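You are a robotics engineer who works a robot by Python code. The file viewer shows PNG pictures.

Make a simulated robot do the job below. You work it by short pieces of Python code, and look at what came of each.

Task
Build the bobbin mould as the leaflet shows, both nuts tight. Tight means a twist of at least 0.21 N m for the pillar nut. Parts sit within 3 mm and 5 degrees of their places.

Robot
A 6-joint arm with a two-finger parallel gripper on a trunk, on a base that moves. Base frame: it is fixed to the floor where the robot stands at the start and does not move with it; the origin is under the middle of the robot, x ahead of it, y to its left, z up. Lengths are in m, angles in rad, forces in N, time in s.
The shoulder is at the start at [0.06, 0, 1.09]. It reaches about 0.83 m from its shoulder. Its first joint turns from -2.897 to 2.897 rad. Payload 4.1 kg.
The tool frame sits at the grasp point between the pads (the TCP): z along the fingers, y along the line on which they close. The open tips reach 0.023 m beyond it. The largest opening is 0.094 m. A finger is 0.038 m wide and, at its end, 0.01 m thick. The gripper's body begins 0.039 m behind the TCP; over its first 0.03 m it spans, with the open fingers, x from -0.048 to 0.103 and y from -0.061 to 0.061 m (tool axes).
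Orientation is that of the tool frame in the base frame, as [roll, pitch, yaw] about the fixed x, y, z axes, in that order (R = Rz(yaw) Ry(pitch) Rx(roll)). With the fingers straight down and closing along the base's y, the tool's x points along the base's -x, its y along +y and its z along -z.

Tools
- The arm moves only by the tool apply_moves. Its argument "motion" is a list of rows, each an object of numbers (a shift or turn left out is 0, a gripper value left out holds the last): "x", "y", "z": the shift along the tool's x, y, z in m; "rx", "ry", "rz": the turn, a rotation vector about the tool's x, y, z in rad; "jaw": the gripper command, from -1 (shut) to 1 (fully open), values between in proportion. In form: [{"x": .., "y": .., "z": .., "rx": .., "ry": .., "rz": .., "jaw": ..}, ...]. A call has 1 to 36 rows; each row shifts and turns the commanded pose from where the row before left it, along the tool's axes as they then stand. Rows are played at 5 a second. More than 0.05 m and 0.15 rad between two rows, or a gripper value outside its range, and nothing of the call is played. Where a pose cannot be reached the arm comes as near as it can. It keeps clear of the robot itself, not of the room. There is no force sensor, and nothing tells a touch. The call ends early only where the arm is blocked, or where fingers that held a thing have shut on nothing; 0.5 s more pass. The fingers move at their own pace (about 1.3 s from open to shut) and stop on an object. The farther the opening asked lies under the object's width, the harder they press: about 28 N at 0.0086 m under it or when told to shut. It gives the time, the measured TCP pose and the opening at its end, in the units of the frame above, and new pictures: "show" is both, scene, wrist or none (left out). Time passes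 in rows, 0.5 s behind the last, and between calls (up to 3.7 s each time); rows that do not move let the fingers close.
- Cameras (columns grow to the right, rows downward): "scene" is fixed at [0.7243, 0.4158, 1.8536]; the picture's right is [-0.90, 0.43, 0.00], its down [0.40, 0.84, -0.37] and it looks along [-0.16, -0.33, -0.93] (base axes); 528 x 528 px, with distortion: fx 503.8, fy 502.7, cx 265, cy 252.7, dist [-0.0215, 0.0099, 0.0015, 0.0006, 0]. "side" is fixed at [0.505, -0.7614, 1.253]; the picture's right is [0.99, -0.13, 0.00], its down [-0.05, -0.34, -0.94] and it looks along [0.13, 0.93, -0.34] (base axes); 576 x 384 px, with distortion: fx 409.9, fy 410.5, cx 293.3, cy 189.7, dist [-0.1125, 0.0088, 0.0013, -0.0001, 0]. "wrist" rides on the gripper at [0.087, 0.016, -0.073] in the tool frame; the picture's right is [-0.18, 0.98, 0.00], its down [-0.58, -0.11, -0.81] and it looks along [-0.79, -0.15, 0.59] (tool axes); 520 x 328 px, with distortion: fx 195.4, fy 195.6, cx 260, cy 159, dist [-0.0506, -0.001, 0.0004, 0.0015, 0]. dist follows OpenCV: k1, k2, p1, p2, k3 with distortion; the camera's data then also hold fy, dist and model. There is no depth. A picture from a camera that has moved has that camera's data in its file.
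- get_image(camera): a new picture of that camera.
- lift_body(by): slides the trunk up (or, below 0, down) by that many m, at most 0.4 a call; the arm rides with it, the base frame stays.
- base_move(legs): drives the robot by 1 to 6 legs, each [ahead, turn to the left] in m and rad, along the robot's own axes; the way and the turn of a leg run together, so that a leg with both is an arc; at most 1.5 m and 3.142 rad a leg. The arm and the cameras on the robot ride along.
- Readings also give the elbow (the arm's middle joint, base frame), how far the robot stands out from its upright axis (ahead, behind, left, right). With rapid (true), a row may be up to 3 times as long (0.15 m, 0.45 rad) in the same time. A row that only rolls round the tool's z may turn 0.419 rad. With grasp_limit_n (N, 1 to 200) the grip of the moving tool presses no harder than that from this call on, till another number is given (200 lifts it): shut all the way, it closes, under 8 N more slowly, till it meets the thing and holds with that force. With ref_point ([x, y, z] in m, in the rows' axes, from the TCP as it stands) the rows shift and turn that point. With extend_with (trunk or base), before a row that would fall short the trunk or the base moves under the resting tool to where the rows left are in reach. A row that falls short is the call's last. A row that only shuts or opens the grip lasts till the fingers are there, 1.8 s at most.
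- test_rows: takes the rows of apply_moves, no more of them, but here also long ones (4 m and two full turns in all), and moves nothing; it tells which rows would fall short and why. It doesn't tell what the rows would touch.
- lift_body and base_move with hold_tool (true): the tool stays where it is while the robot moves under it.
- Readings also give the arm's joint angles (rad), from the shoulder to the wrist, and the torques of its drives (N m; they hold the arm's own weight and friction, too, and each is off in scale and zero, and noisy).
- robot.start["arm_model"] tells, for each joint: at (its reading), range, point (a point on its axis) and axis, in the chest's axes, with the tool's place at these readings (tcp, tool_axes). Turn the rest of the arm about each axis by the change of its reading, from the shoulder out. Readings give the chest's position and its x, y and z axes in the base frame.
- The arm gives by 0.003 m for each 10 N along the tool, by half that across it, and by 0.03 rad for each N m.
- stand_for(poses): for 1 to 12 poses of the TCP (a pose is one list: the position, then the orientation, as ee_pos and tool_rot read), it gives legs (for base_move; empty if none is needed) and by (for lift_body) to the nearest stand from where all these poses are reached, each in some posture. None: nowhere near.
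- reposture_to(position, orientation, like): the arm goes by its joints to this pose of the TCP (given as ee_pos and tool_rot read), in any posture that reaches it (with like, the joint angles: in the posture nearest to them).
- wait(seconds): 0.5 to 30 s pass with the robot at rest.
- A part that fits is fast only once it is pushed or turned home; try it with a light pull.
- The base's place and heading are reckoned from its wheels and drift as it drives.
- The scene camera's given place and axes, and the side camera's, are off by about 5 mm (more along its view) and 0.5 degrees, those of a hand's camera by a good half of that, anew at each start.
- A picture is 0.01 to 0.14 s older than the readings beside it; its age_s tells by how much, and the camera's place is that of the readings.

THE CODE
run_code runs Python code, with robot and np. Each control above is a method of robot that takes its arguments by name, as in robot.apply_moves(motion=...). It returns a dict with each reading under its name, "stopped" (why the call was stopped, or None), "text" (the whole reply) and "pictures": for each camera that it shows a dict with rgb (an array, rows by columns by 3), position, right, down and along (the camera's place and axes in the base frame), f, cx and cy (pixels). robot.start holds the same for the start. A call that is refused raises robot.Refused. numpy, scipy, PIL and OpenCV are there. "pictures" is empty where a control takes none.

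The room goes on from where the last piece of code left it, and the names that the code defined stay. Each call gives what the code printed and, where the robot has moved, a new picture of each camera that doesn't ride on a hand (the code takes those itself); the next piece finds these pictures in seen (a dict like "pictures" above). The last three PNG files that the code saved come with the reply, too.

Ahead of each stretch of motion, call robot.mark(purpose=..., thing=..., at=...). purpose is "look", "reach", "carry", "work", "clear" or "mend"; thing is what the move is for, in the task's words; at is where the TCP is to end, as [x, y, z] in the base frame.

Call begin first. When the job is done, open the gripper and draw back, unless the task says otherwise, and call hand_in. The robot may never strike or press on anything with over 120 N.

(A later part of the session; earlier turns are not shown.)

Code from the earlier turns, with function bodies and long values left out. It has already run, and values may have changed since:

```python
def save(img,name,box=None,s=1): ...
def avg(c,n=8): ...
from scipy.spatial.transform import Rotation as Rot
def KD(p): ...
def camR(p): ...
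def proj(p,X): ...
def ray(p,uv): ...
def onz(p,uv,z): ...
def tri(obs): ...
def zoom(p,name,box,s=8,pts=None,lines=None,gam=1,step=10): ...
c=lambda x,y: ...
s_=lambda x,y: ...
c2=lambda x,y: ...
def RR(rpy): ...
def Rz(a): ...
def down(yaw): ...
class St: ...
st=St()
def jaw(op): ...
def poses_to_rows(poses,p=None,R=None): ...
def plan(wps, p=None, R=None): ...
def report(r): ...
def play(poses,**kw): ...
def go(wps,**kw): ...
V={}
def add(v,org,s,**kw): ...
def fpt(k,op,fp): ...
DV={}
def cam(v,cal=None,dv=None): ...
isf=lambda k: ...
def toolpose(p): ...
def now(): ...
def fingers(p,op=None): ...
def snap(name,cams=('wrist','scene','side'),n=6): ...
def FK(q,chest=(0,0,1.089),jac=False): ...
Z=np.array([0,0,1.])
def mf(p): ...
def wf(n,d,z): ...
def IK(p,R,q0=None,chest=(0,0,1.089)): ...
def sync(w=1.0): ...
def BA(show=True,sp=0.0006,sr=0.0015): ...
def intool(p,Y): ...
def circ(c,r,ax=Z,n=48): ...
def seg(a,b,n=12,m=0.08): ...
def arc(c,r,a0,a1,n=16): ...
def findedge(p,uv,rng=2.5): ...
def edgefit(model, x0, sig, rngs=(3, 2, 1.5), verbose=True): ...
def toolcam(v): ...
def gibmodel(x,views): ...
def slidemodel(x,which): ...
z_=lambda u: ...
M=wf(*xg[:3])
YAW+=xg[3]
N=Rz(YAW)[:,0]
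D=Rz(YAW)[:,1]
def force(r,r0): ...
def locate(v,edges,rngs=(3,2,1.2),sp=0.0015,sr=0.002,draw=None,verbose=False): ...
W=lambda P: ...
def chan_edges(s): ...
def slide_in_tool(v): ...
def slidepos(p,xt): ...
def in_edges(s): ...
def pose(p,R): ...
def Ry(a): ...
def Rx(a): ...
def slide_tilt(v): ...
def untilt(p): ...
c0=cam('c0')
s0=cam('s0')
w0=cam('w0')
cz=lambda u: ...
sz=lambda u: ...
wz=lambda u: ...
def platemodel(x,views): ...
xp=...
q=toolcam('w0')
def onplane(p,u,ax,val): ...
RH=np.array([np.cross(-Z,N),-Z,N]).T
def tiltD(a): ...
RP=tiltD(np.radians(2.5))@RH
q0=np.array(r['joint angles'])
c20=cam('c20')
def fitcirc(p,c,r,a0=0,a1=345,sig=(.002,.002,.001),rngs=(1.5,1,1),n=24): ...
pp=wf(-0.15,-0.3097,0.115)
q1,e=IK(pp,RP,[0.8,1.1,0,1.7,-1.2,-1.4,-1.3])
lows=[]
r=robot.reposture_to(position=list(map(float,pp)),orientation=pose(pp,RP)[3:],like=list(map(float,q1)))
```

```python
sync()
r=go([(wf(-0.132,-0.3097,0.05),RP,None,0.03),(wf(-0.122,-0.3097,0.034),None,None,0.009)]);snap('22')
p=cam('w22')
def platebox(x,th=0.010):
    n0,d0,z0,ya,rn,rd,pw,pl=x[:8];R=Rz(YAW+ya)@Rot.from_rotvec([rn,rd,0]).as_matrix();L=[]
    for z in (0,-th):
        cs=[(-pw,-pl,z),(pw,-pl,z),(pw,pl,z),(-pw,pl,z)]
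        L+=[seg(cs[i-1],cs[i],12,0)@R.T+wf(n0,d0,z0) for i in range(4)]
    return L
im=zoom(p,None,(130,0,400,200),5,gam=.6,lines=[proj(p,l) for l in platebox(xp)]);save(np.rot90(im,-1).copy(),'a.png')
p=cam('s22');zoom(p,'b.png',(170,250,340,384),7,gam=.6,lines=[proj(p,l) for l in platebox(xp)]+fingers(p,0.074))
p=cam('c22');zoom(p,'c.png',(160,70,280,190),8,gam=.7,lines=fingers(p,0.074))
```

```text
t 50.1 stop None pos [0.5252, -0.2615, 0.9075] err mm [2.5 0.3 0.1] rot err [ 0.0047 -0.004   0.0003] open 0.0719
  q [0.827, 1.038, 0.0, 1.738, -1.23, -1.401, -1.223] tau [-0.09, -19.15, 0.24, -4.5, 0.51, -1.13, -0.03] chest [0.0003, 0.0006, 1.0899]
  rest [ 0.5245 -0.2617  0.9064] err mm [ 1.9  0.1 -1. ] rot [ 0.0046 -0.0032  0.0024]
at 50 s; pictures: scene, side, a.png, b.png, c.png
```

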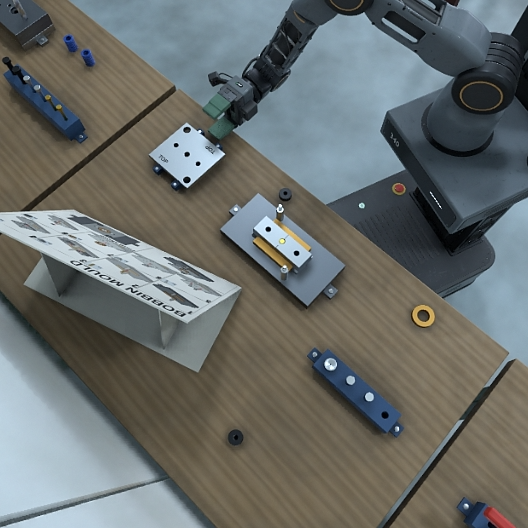

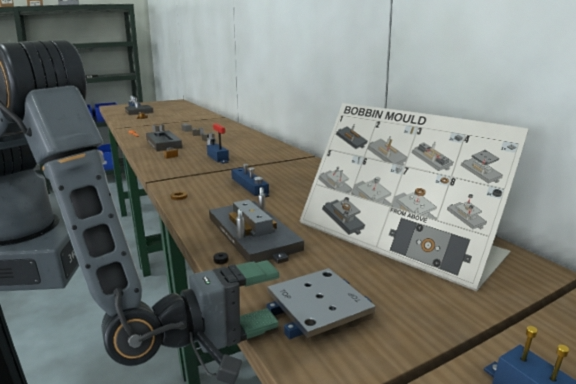

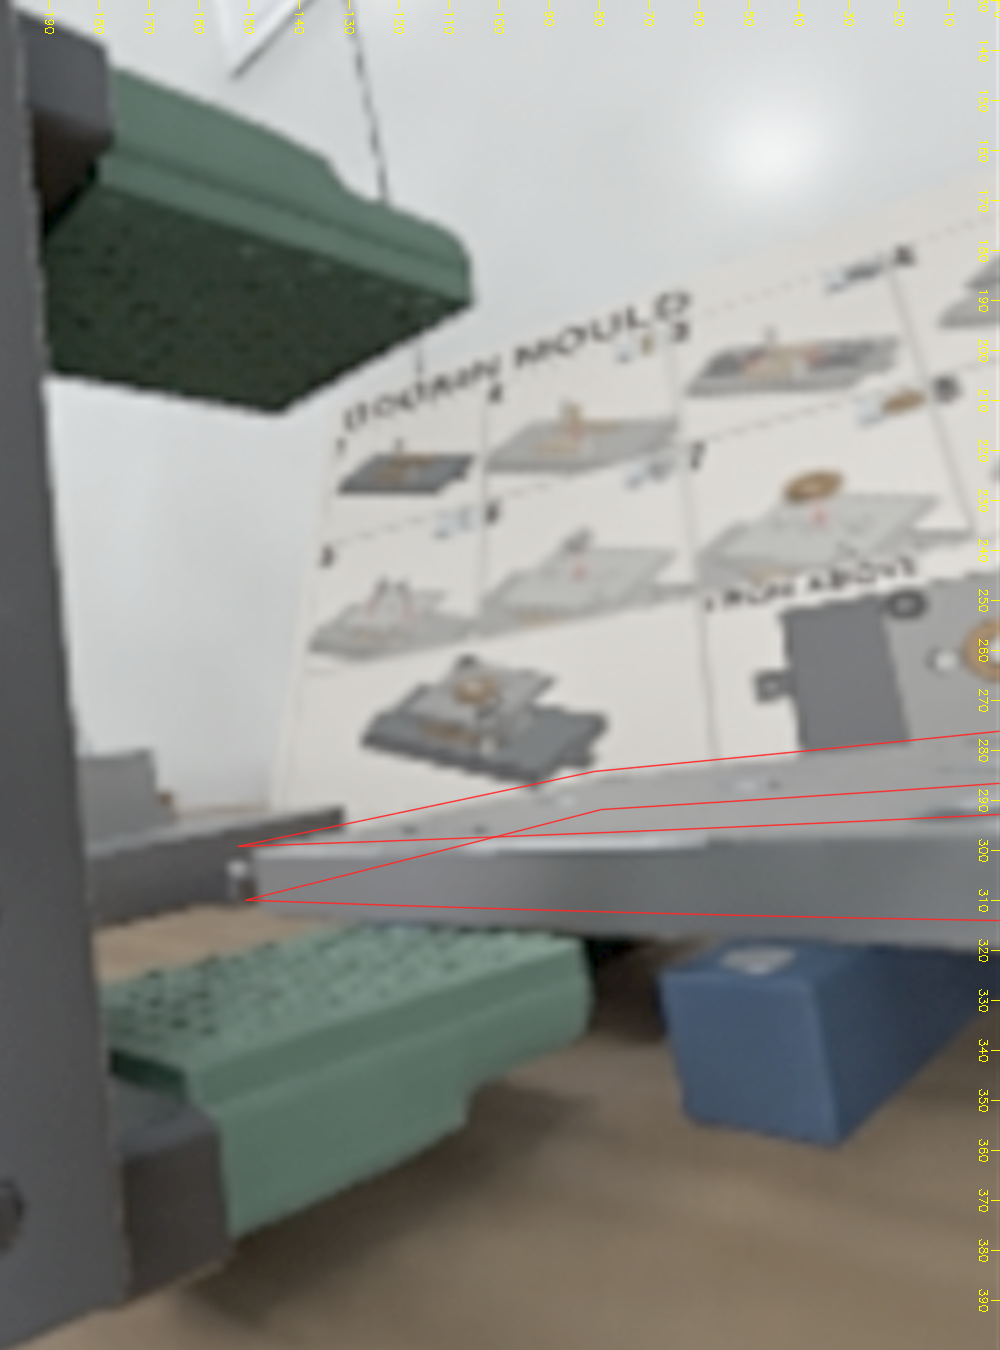

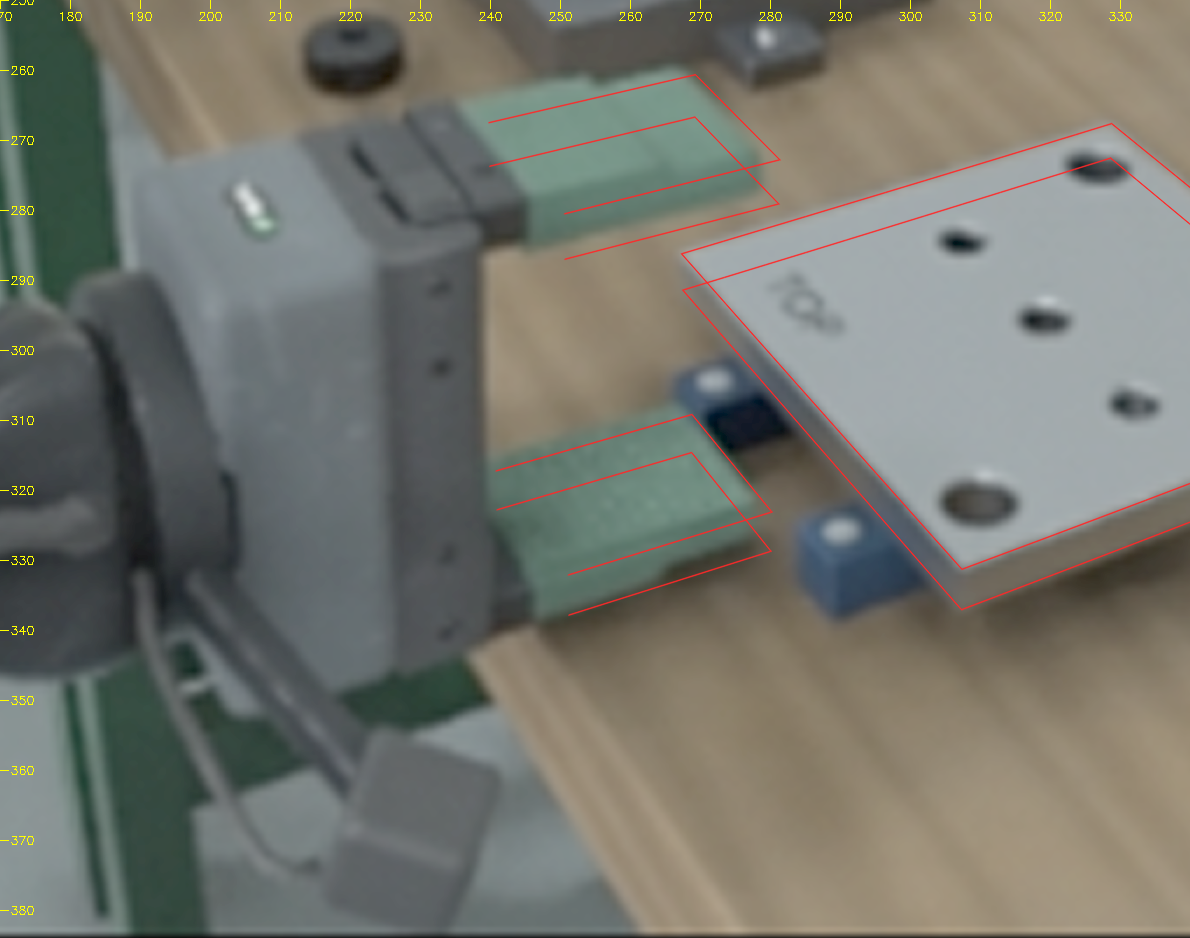

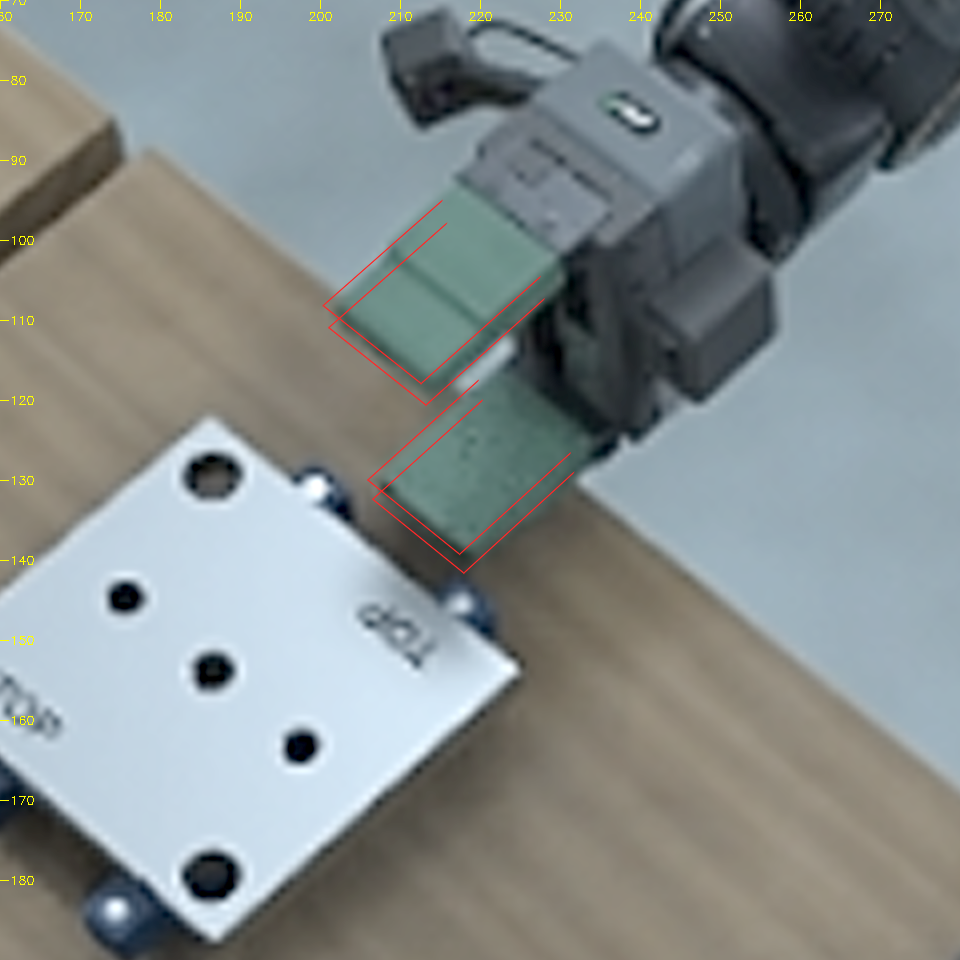

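```python
def toolfit(n,wedges,fedges,x0=None,rngs=(3,2,1.2),sp=0.003,sr=0.004):
    v='w'+n;cs={k:cam(k) for k in fedges}
    def mod(x):
        p=cam(v,dv={v:x});out=[(p,e) for e in wedges]
        for k,es in fedges.items(): out+=[(cs[k],p['tp']+e@p['tR'].T) for e in es]
        return out
    DV[v]=edgefit(mod,np.zeros(6) if x0 is None else x0,[sp]*3+[sr]*3,rngs);p=cam(v)
    print('tcp in mould',np.round(mf(p['tp'])*1e3,1),'axes\n',Rz(YAW).T@p['tR']);return p
h=0.037
fe={'c22':[seg((0.019,-h-.009,.005),(0.019,-h-.009,.021),6),seg((0.019,h,-.012),(0.019,h,.021),10),seg((-0.019,h+.009,.005),(-0.019,h+.009,.021),6),seg((-0.019,-h,-.01),(-0.019,-h,.021),8),seg((-.017,h,.023),(.017,h,.023),8)],
    's22':[seg((0.019,-h,-.025),(0.019,-h,.021),12),seg((-0.019,h,-.02),(-0.019,h,.015),12),seg((-.017,h,.023),(.017,h,.023),8),seg((-.015,-h-.009,.0225),(.017,-h-.009,.0225),8),seg((0.0185,h+.0095,.005),(0.0185,h+.0095,.02),6)]}
pn=xp[0]-xp[6];pd=xp[1];pz=xp[2]
we=[W(seg((pn,pd-.055,pz),(pn,pd+.06,pz),24)),W(seg((pn,pd-.055,pz-.01),(pn,pd-.005,pz-.01),14)),W(seg((pn+.119,pd-.03,pz),(pn+.119,pd+.06,pz),20)),W(seg((pn,pd+.064,pz),(pn,pd+.064,pz-.01),5,.2))]
p=toolfit('22',we,fe,np.r_[-0.003*N+0.002*D+0.001*Z,0,0,0],(2.5,1.5,1.2))
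def withtool(k,p):
    q=cam(k);q['tp']=p['tp'];q['tR']=p['tR'];return q
im=zoom(p,None,(260,0,400,200),6,gam=.6,lines=[proj(p,l) for l in platebox(xp)]+fingers(p,0.074));save(np.rot90(im,-1).copy(),'a.png')
q=withtool('s22',p);zoom(q,'b.png',(220,250,320,350),9,gam=.6,lines=fingers(q,0.074))
for nm,t in [('tip in',(0,h,.023)),('tip out',(0,h+.01,.023)),('step',(0,h+.013,.003)),('carrier',(0,h+.014,-.028)),('pad at edge',(0,h,-.013)),('body',(0,.047,-.039))]: print(nm,np.round(mf(p['tp']+p['tR']@t)*1e3,1))
un=lambda a,b:np.array([130+b/5,(999-a)/5])
pm=dict(p);pm['position']=mf(p['position']);pm['right'],pm['down'],pm['along']=(Rz(YAW).T@camR(p)).T
for u in [(662,972),(686,1122),(812,988),(836,1145)]: print('riser',onplane(pm,un(*u),0,-0.094)*1e3)
```

```text
fit [-0.0023  0.0012  0.0025  0.0002  0.0083 -0.0027] 
 sd [0.0002 0.0001 0.0001 0.0013 0.0011 0.0025] rms px 0.2688372769340222
tcp in mould [-121.9 -308.4   35.5] axes
 [[-0.0003 -0.0467  0.9989]
 [-1.      0.0064 -0.    ]
 [-0.0063 -0.9989 -0.0467]]
tip in [-100.7 -308.1   -2.6]
tip out [-101.1 -308.1  -12.6]
step [-121.2 -308.1  -14.6]
carrier [-152.3 -308.1  -14.2]
pad at edge [-136.6 -308.1   -0.9]
body [-163.1 -308.1   -9.7]
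riser [ -94.     -332.28     -7.1183]
riser [ -94.     -331.9482  -23.1065]
riser [ -94.     -347.6612   -7.6715]
riser [ -94.     -347.2013  -22.645 ]
at 50 s; pictures: a.png, b.png
```

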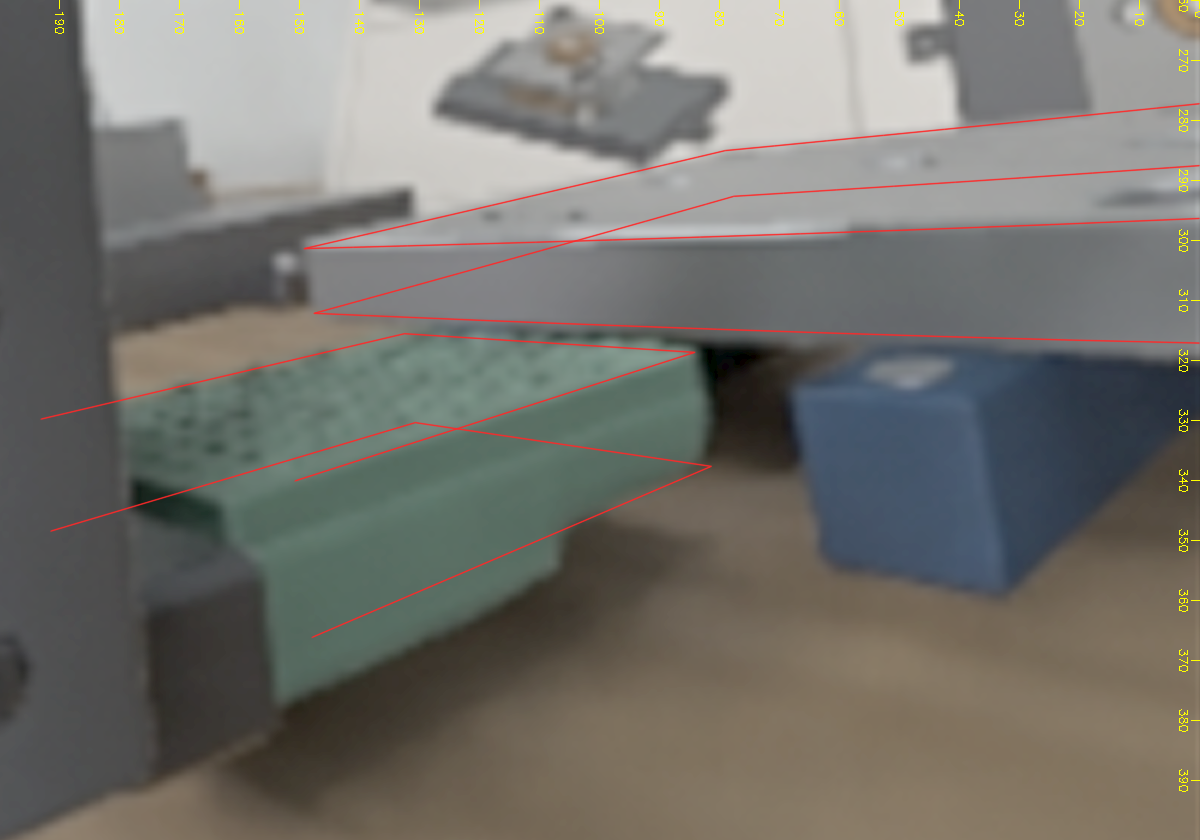

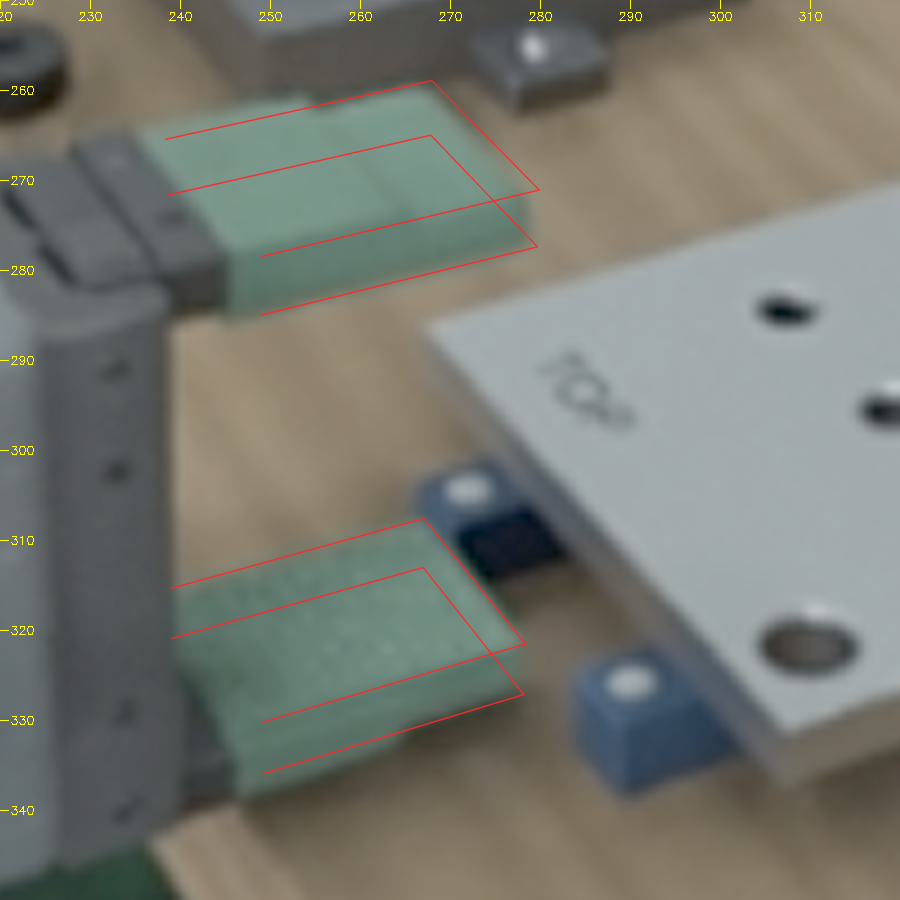

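```python
st.p=p['tp'].copy();r0=st.last
r=go([(wf(-0.114,-0.3095,0.0285),None,None,0.006),(wf(-0.088,-0.3095,0.0282),None,None,0.009)]);force(r,r0);snap('23')
we=[W(seg((pn,pd-.04,pz),(pn,pd+.06,pz),24)),W(seg((pn+.119,pd-.03,pz),(pn+.119,pd+.06,pz),20))]
fe={'c23':[fe['c22'][0],fe['c22'][3]],'s23':[fe['s22'][0],fe['s22'][3]]}
p=toolfit('23',we,fe,DV['w22'],(3,1.5,1.2),sp=0.0015,sr=0.002)
for nm,t in [('tip in',(0,h,.023)),('step',(0,h+.013,.003)),('pad at edge',(0,h,-.013))]: print(nm,np.round(mf(p['tp']+p['tR']@t)*1e3,1))
im=zoom(p,None,(260,0,400,200),6,gam=.6,lines=[proj(p,l) for l in platebox(xp)[:4]]);save(np.rot90(im,-1).copy(),'a.png')
q=withtool('s23',p);zoom(q,'b.png',(220,250,340,370),8,gam=.6)
```

```text
t 51.5 stop None pos [0.5564, -0.2512, 0.9018] err mm [ 2.  -1.8  0.2] rot err [ 0.0047 -0.004   0.0003] open 0.0719
  q [0.761, 1.08, 0.0, 1.663, -1.171, -1.367, -1.203] tau [-0.49, -18.9, 0.49, -5.18, 0.43, -1.09, 0.01] chest [0.0001, 0.0006, 1.0899]
  push (n,d,z) N [ 1.5 -0.2 -0.2] dtau [-0.4   0.25  0.25 -0.68 -0.08  0.04  0.04]
  rest [ 0.5537 -0.2527  0.9011] err mm [-0.7 -3.2 -0.5] rot [ 0.0052 -0.002   0.0004]
fit [-0.0008  0.0012  0.001  -0.0009  0.0079 -0.0017] 
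 sd [0.0002 0.0003 0.0001 0.0014 0.001  0.0024] rms px 0.2803498584537654
tcp in mould [ -90.2 -310.8   28.7] axes
 [[-0.0013 -0.0476  0.9989]
 [-1.      0.0062 -0.001 ]
 [-0.0061 -0.9988 -0.0476]]
tip in [ -68.9 -310.6   -9.4]
step [ -89.5 -310.5  -21.4]
pad at edge [-104.9 -310.6   -7.7]
at 51 s; pictures: scene, side, a.png, b.png
```

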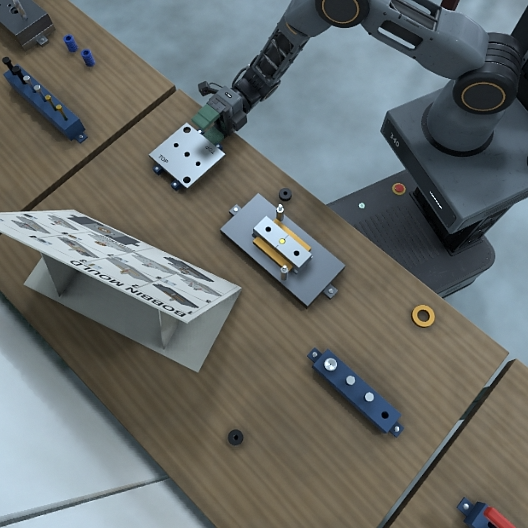

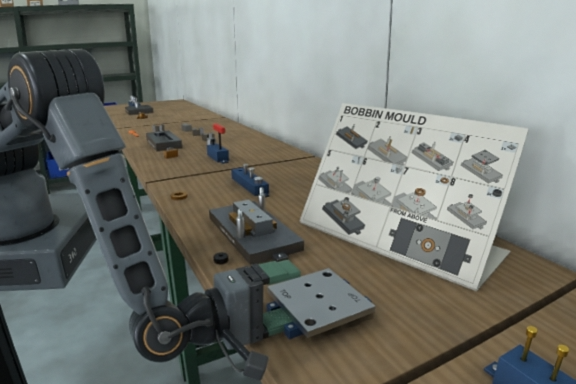

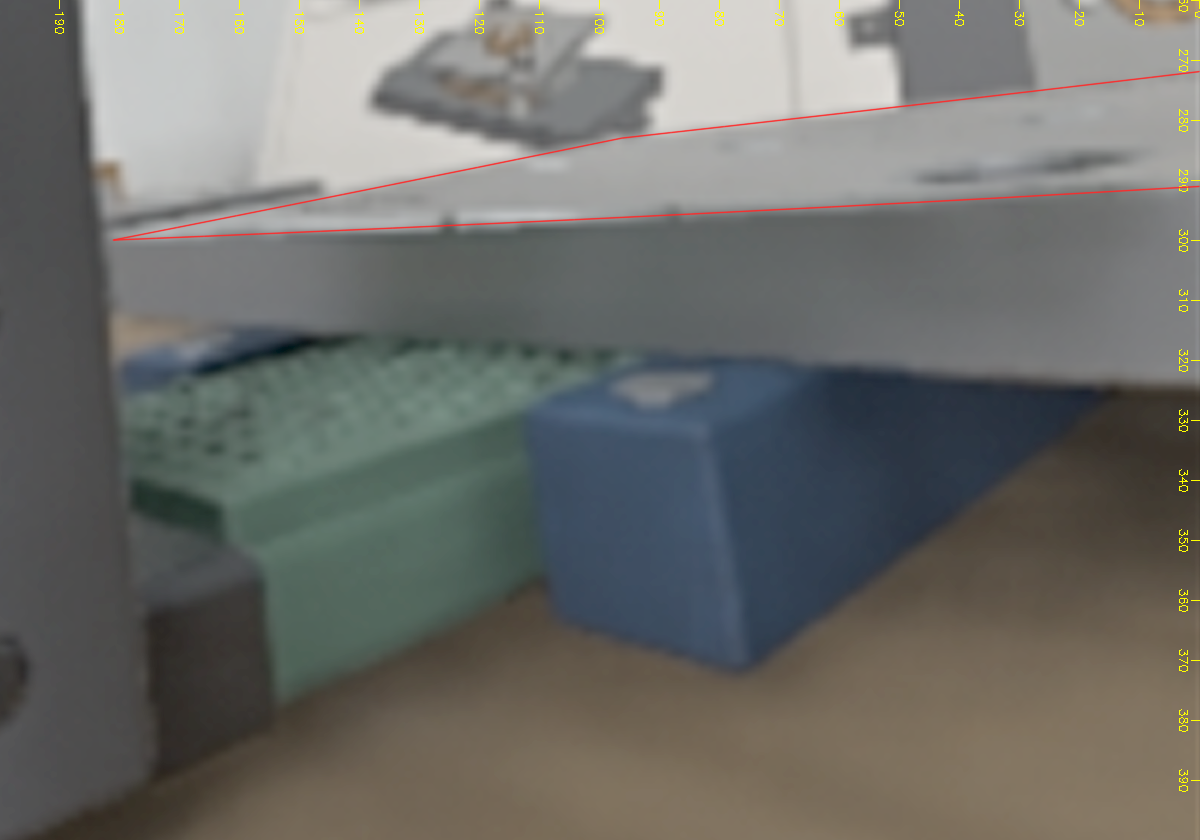

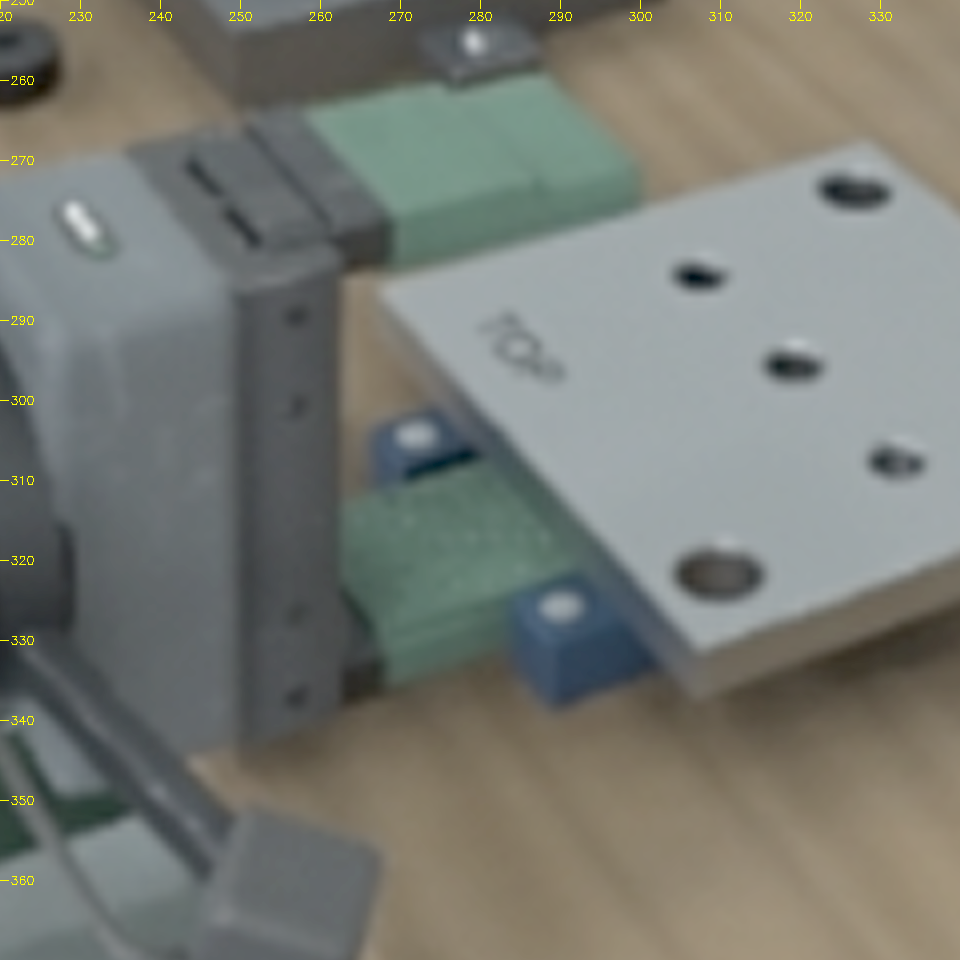

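```python
st.p=p['tp'].copy();r0=st.last
g=wf(-0.0645,-0.3099,0.0284)
r=go([(g,None,None,0.009)]);force(r,r0);r24=r;snap('24')
x24=edgefit(lambda x:platemodel(x,[('c24','frl'),('s24','fr')]),xp,[.002,.002,1e-4,.02,1e-4,1e-4,1e-5,1e-5],(2,1.5,1))
assert np.abs(x24[:2]-xp[:2]).max()<0.003
r=play([(st.p,st.R,0.0)]);force(r,r24);snap('25')
p=cam('w25')
im=zoom(p,None,(180,0,400,200),5,gam=.6);save(np.rot90(im,-1).copy(),'a.png')
zoom(V['s25'],'b.png',(220,240,390,370),7,gam=.6)
```

```text
t 52.5 stop None pos [0.5796, -0.2417, 0.9008] err mm [ 3.1 -0.3 -1. ] rot err [ 0.0047 -0.004   0.0003] open 0.0719
  q [0.71, 1.101, 0.0, 1.613, -1.131, -1.335, -1.182] tau [-0.21, -20.11, 0.4, -5.2, 0.45, -1.11, -0.06] chest [-0.0, 0.0005, 1.0899]
  push (n,d,z) N [-0.5 -0.1  0.5] dtau [ 0.28 -1.21 -0.09 -0.02  0.02 -0.02 -0.07]
  rest [ 0.5786 -0.2418  0.8997] err mm [ 2.2 -0.4 -2.1] rot [ 0.0053 -0.0017  0.0011]
fit [-0.0196 -0.3097  0.0041  0.002   0.      0.      0.0597  0.064 ] 
 sd [0.0001 0.0001 0.0001 0.0023 0.0001 0.0001 0.     0.    ] rms px 0.12639639014606813
t 54.0 stop None pos [0.5794, -0.2407, 0.8972] err mm [ 2.9  0.7 -4.6] rot err [-0.0022  0.0169 -0.0007] open 0.0116
  q [0.709, 1.094, 0.0, 1.62, -1.136, -1.316, -1.18] tau [-0.29, -27.83, 0.32, -10.34, 1.35, -4.14, -0.02] chest [0.0009, 0.0006, 1.0899]
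  push (n,d,z) N [-0.1  0.8 17.7] dtau [-0.08 -7.72 -0.08 -5.14  0.9  -3.03  0.04]
  rest [ 0.5799 -0.2417  0.897 ] err mm [ 3.4 -0.3 -4.8] rot [-0.001   0.0184  0.0001]
at 54 s; pictures: scene, side, a.png, b.png
```

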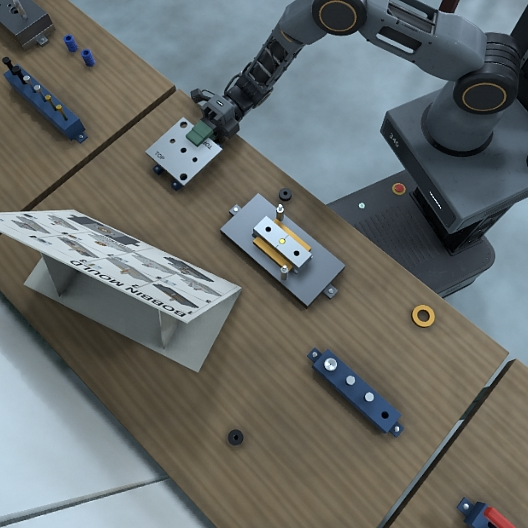

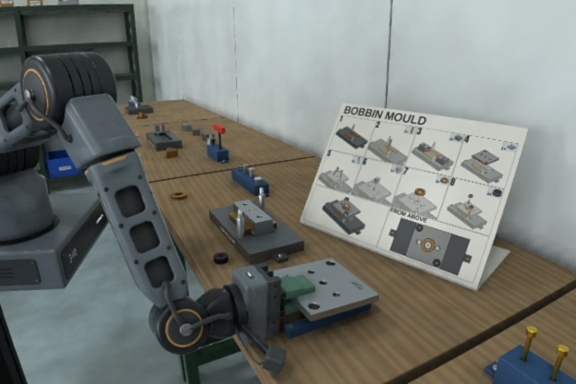

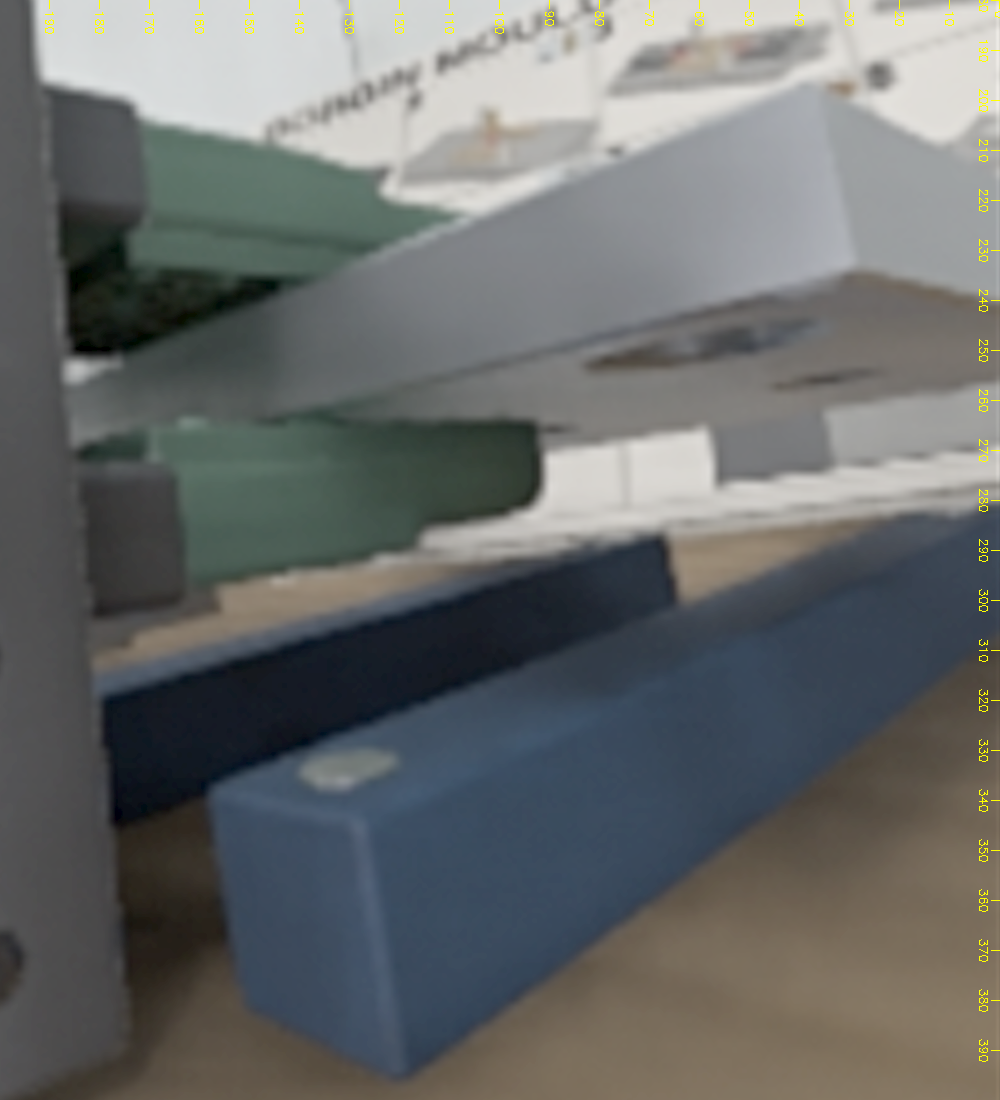

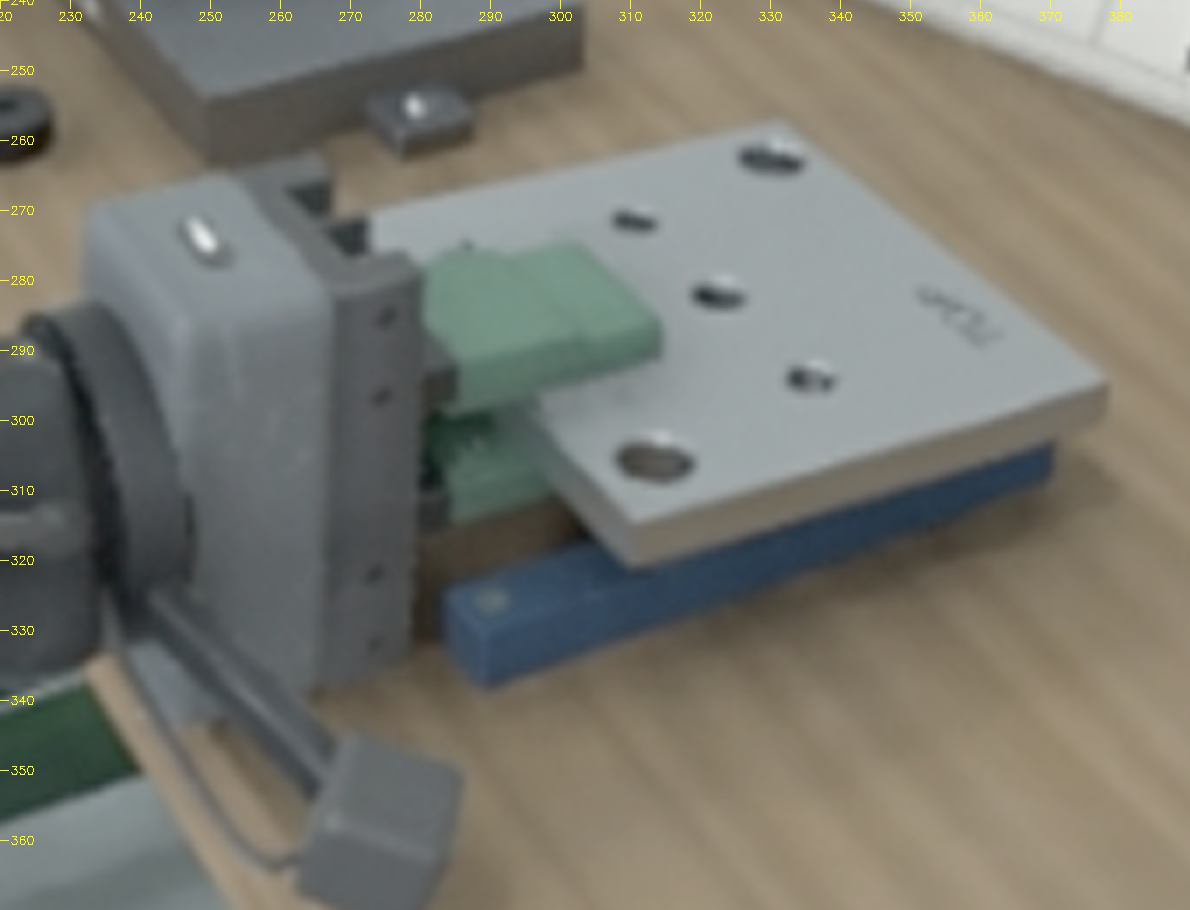

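```python
TH=0.011
def platemodel(x,views):
    n0,d0,z0,ya,rn,rd=x[:6];pw,pl=0.0598,0.064;th=x[6];R=Rz(YAW+ya)@Rot.from_rotvec([rn,rd,0]).as_matrix()
    T=lambda P:np.array(P)@R.T+wf(n0,d0,z0);out=[]
    E={'n':seg((-pw,-pl,0),(-pw,pl,0),24),'f':seg((pw,-pl,0),(pw,pl,0),24),'r':seg((-pw,-pl,0),(pw,-pl,0),24),'l':seg((-pw+.01,pl,0),(pw,pl,0),24),
       'a':seg((-pw,-pl,0),(-pw,-.035,0),8),'b':seg((-pw,.025,0),(-pw,pl,0),8),'R':seg((-pw,-pl,-th),(pw,-pl,-th),24),
       'A':arc((-.046,-.048,0),.0082,0,345,20),'B':arc((.046,.048,0),.0082,0,345,20),'C':arc((0,0,0),.006,0,345,16),
       '1':seg((-pw,-pl,0),(-pw,-.02,0),20),'2':seg((-pw,-pl,-th),(-pw,.0,-th),20),'3':seg((pw,-.04,-th),(pw,.06,-th),16),'4':seg((-pw,-pl,0),(-pw+.012,-pl,0),6),'5':seg((-pw,-pl,-th),(-pw+.01,-pl,-th),6),'6':seg((-pw,-pl,0),(-pw,-pl,-th),8,.2)}
    for v,es in views: out+=[(cam(v) if isinstance(v,str) else v,T(E[e])) for e in es]
    return out
u=lambda a,b:np.array([a,b])/7+[220,240]
vs=[('c25','frlabABC'),('s25','frlR')]
def drawplate(x,n,vs,boxes):
    ims=[]
    for (v,es),b in zip(vs,boxes): ims.append(zoom(cam(v),None,b,7,lines=[proj(*m) for m in platemodel(x,[(v,es)])],gam=.8))
    save(np.hstack(ims),n)
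x25=edgefit(lambda x:platemodel(x,vs),[-0.0165,-0.3105,0.0265,0,0,0.07,TH],[.003,.003,.003,.03,.03,.03,.001],(3,2,1.5,1))
drawplate(x25,'a.png',vs,[(140,105,230,195),(270,245,385,335)])
def handfit(n,x,vs,dv0,rngs=(5,3,1.5)):
    v='w'+n
    def mod(y): return platemodel(y[:7],vs+[(cam(v,dv={v:y[7:]}),'123456')])
    y=edgefit(mod,np.r_[x,dv0],[.001,.001,.001,.01,.01,.01,.001]+[.002]*3+[.003]*3,rngs);DV[v]=y[7:];p=cam(v)
    R=Rz(YAW+y[3])@Rot.from_rotvec([y[4],y[5],0]).as_matrix()
    print('plate in tool',intool(p,wf(*y[:3]))*1e3,'\n',p['tR'].T@R);return y[:7],p
x25b,p=handfit('25',x25,vs,DV['w23'])
im=zoom(p,None,(180,0,400,200),4,gam=.6,lines=[proj(*m) for m in platemodel(x25b,[(p,'123456')])]);save(np.rot90(im,-1).copy(),'b.png')
```

```text
fit [-0.014  -0.3098  0.027  -0.0008  0.0101  0.0674  0.0109] 
 sd [0.0001 0.0001 0.0001 0.0015 0.0012 0.0018 0.0002] rms px 0.1238156267766637
fit [-0.014  -0.3098  0.027   0.0002  0.0103  0.0691  0.0109 -0.0008  0.0023  0.0014  0.0014  0.0024 -0.0054] 
 sd [0.0001 0.0001 0.0001 0.0015 0.0012 0.0017 0.0001 0.0007 0.0005 0.0002 0.0016 0.0023 0.0052] rms px 0.22643653108857564
plate in tool [ 0.5667 -4.9643 47.1603] 
 [[-0.0053 -1.      0.0021]
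 [ 0.0063 -0.0022 -1.    ]
 [ 1.     -0.0053  0.0063]]
at 54 s; pictures: a.png, b.png
```

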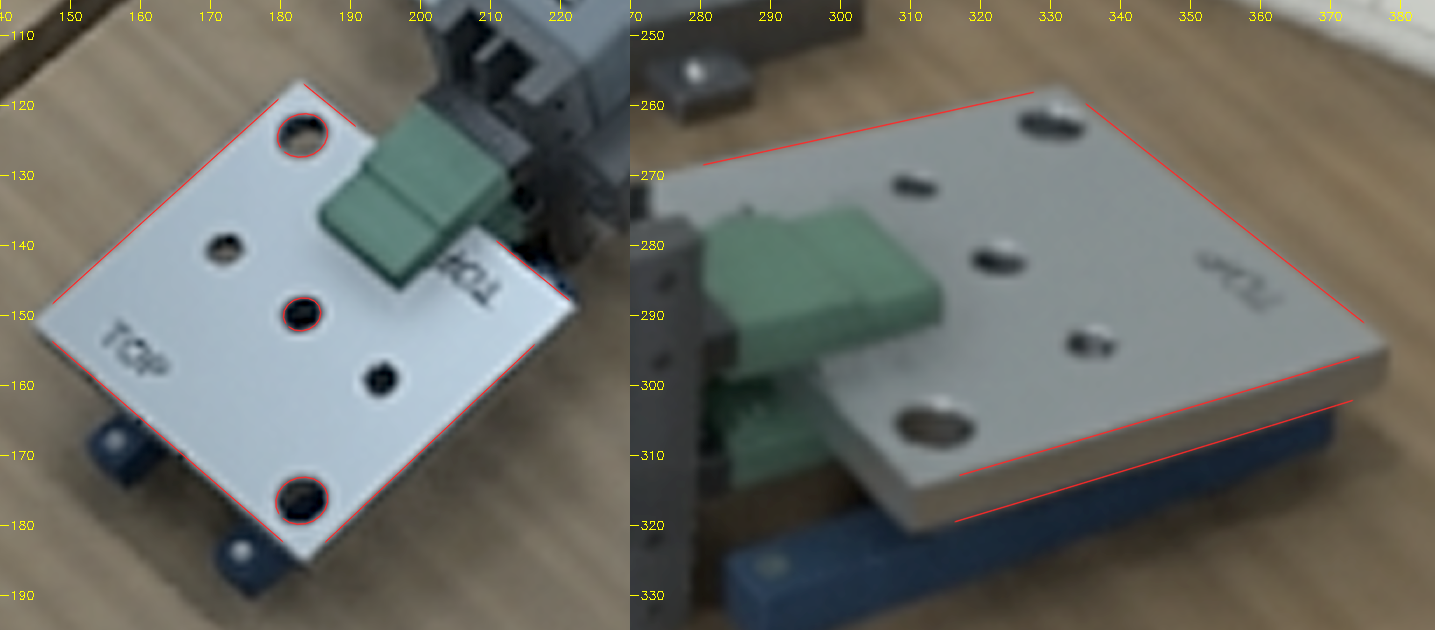

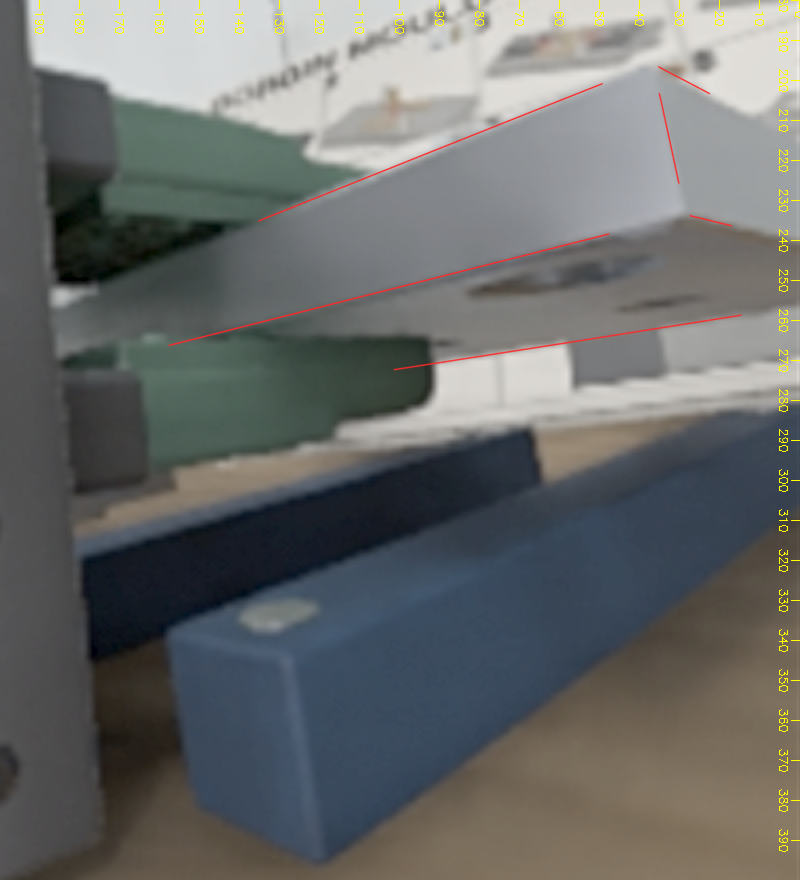

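```python
def plate_target(x,tgt,rot=1.0):
    R=Rz(YAW+x[3])@Rot.from_rotvec([x[4],x[5],0]).as_matrix()
    C_=Rot.from_rotvec(rot*Rot.from_matrix(Rz(YAW)@R.T).as_rotvec()).as_matrix()
    return wf(*tgt)+C_@(st.p-wf(*x[:3])),C_@st.R
st.p=p['tp'].copy();st.R=p['tR'].copy()
a,Ra=plate_target(x25b,(-0.012,-0.30,0.055));b,_=plate_target(x25b,(-0.008,-0.21,0.09));c_,_=plate_target(x25b,(0,-0.03,0.09));d_,_=plate_target(x25b,(0,0,0.084))
poses=plan([(a,Ra,None,0.012),(b,None,None,0.025),(c_,None,None,0.032),(d_,None,None,0.012)])
t=robot.test_rows(motion=poses_to_rows(poses+plan([(d_-0.042*Z,None,None,0.02)],d_,Ra)))['text'];print(t)
assert 'every row' in t
robot.mark(purpose='carry',thing='top plate',at=list(wf(-0.047,0,0.0375)))
r=play(poses);snap('26')
vs=[('c26','frlabC'),('s26','frlR')]
x26=edgefit(lambda x:platemodel(x,vs),[0,0,0.084,0,0,0,TH],[.003,.003,.003,.03,.03,.03,.0002],(3,2,1.5,1))
drawplate(x26,'a.png',vs,[(235,185,330,280),(205,165,300,260)])
im=zoom(V['w26'],None,(180,0,420,200),5,gam=.6);save(np.rot90(im,-1).copy(),'b.png')
```

```text
every row is in reach
t 57.7 stop None pos [0.48, 0.052, 0.9516] err mm [-1.6 -3.  -0.6] rot err [ 0.     -0.0166  0.0047] open 0.0116
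  q [0.042, 0.777, 0.0, 2.445, -0.41, -1.667, -1.609] tau [-0.2, -19.59, 0.37, -5.5, -0.06, -4.59, -0.06] chest [0.0007, 0.001, 1.0899]
  rest [0.4791 0.052  0.9504] err mm [-2.6 -3.  -1.8] rot [ 0.001  -0.0169  0.0066]
fit [-0.0027  0.0004  0.0849 -0.0023  0.0019 -0.0179  0.011 ] 
 sd [0.0001 0.0001 0.0001 0.0019 0.0016 0.0022 0.0001] rms px 0.1458176168110943
at 58 s; pictures: scene, side, a.png, b.png
```

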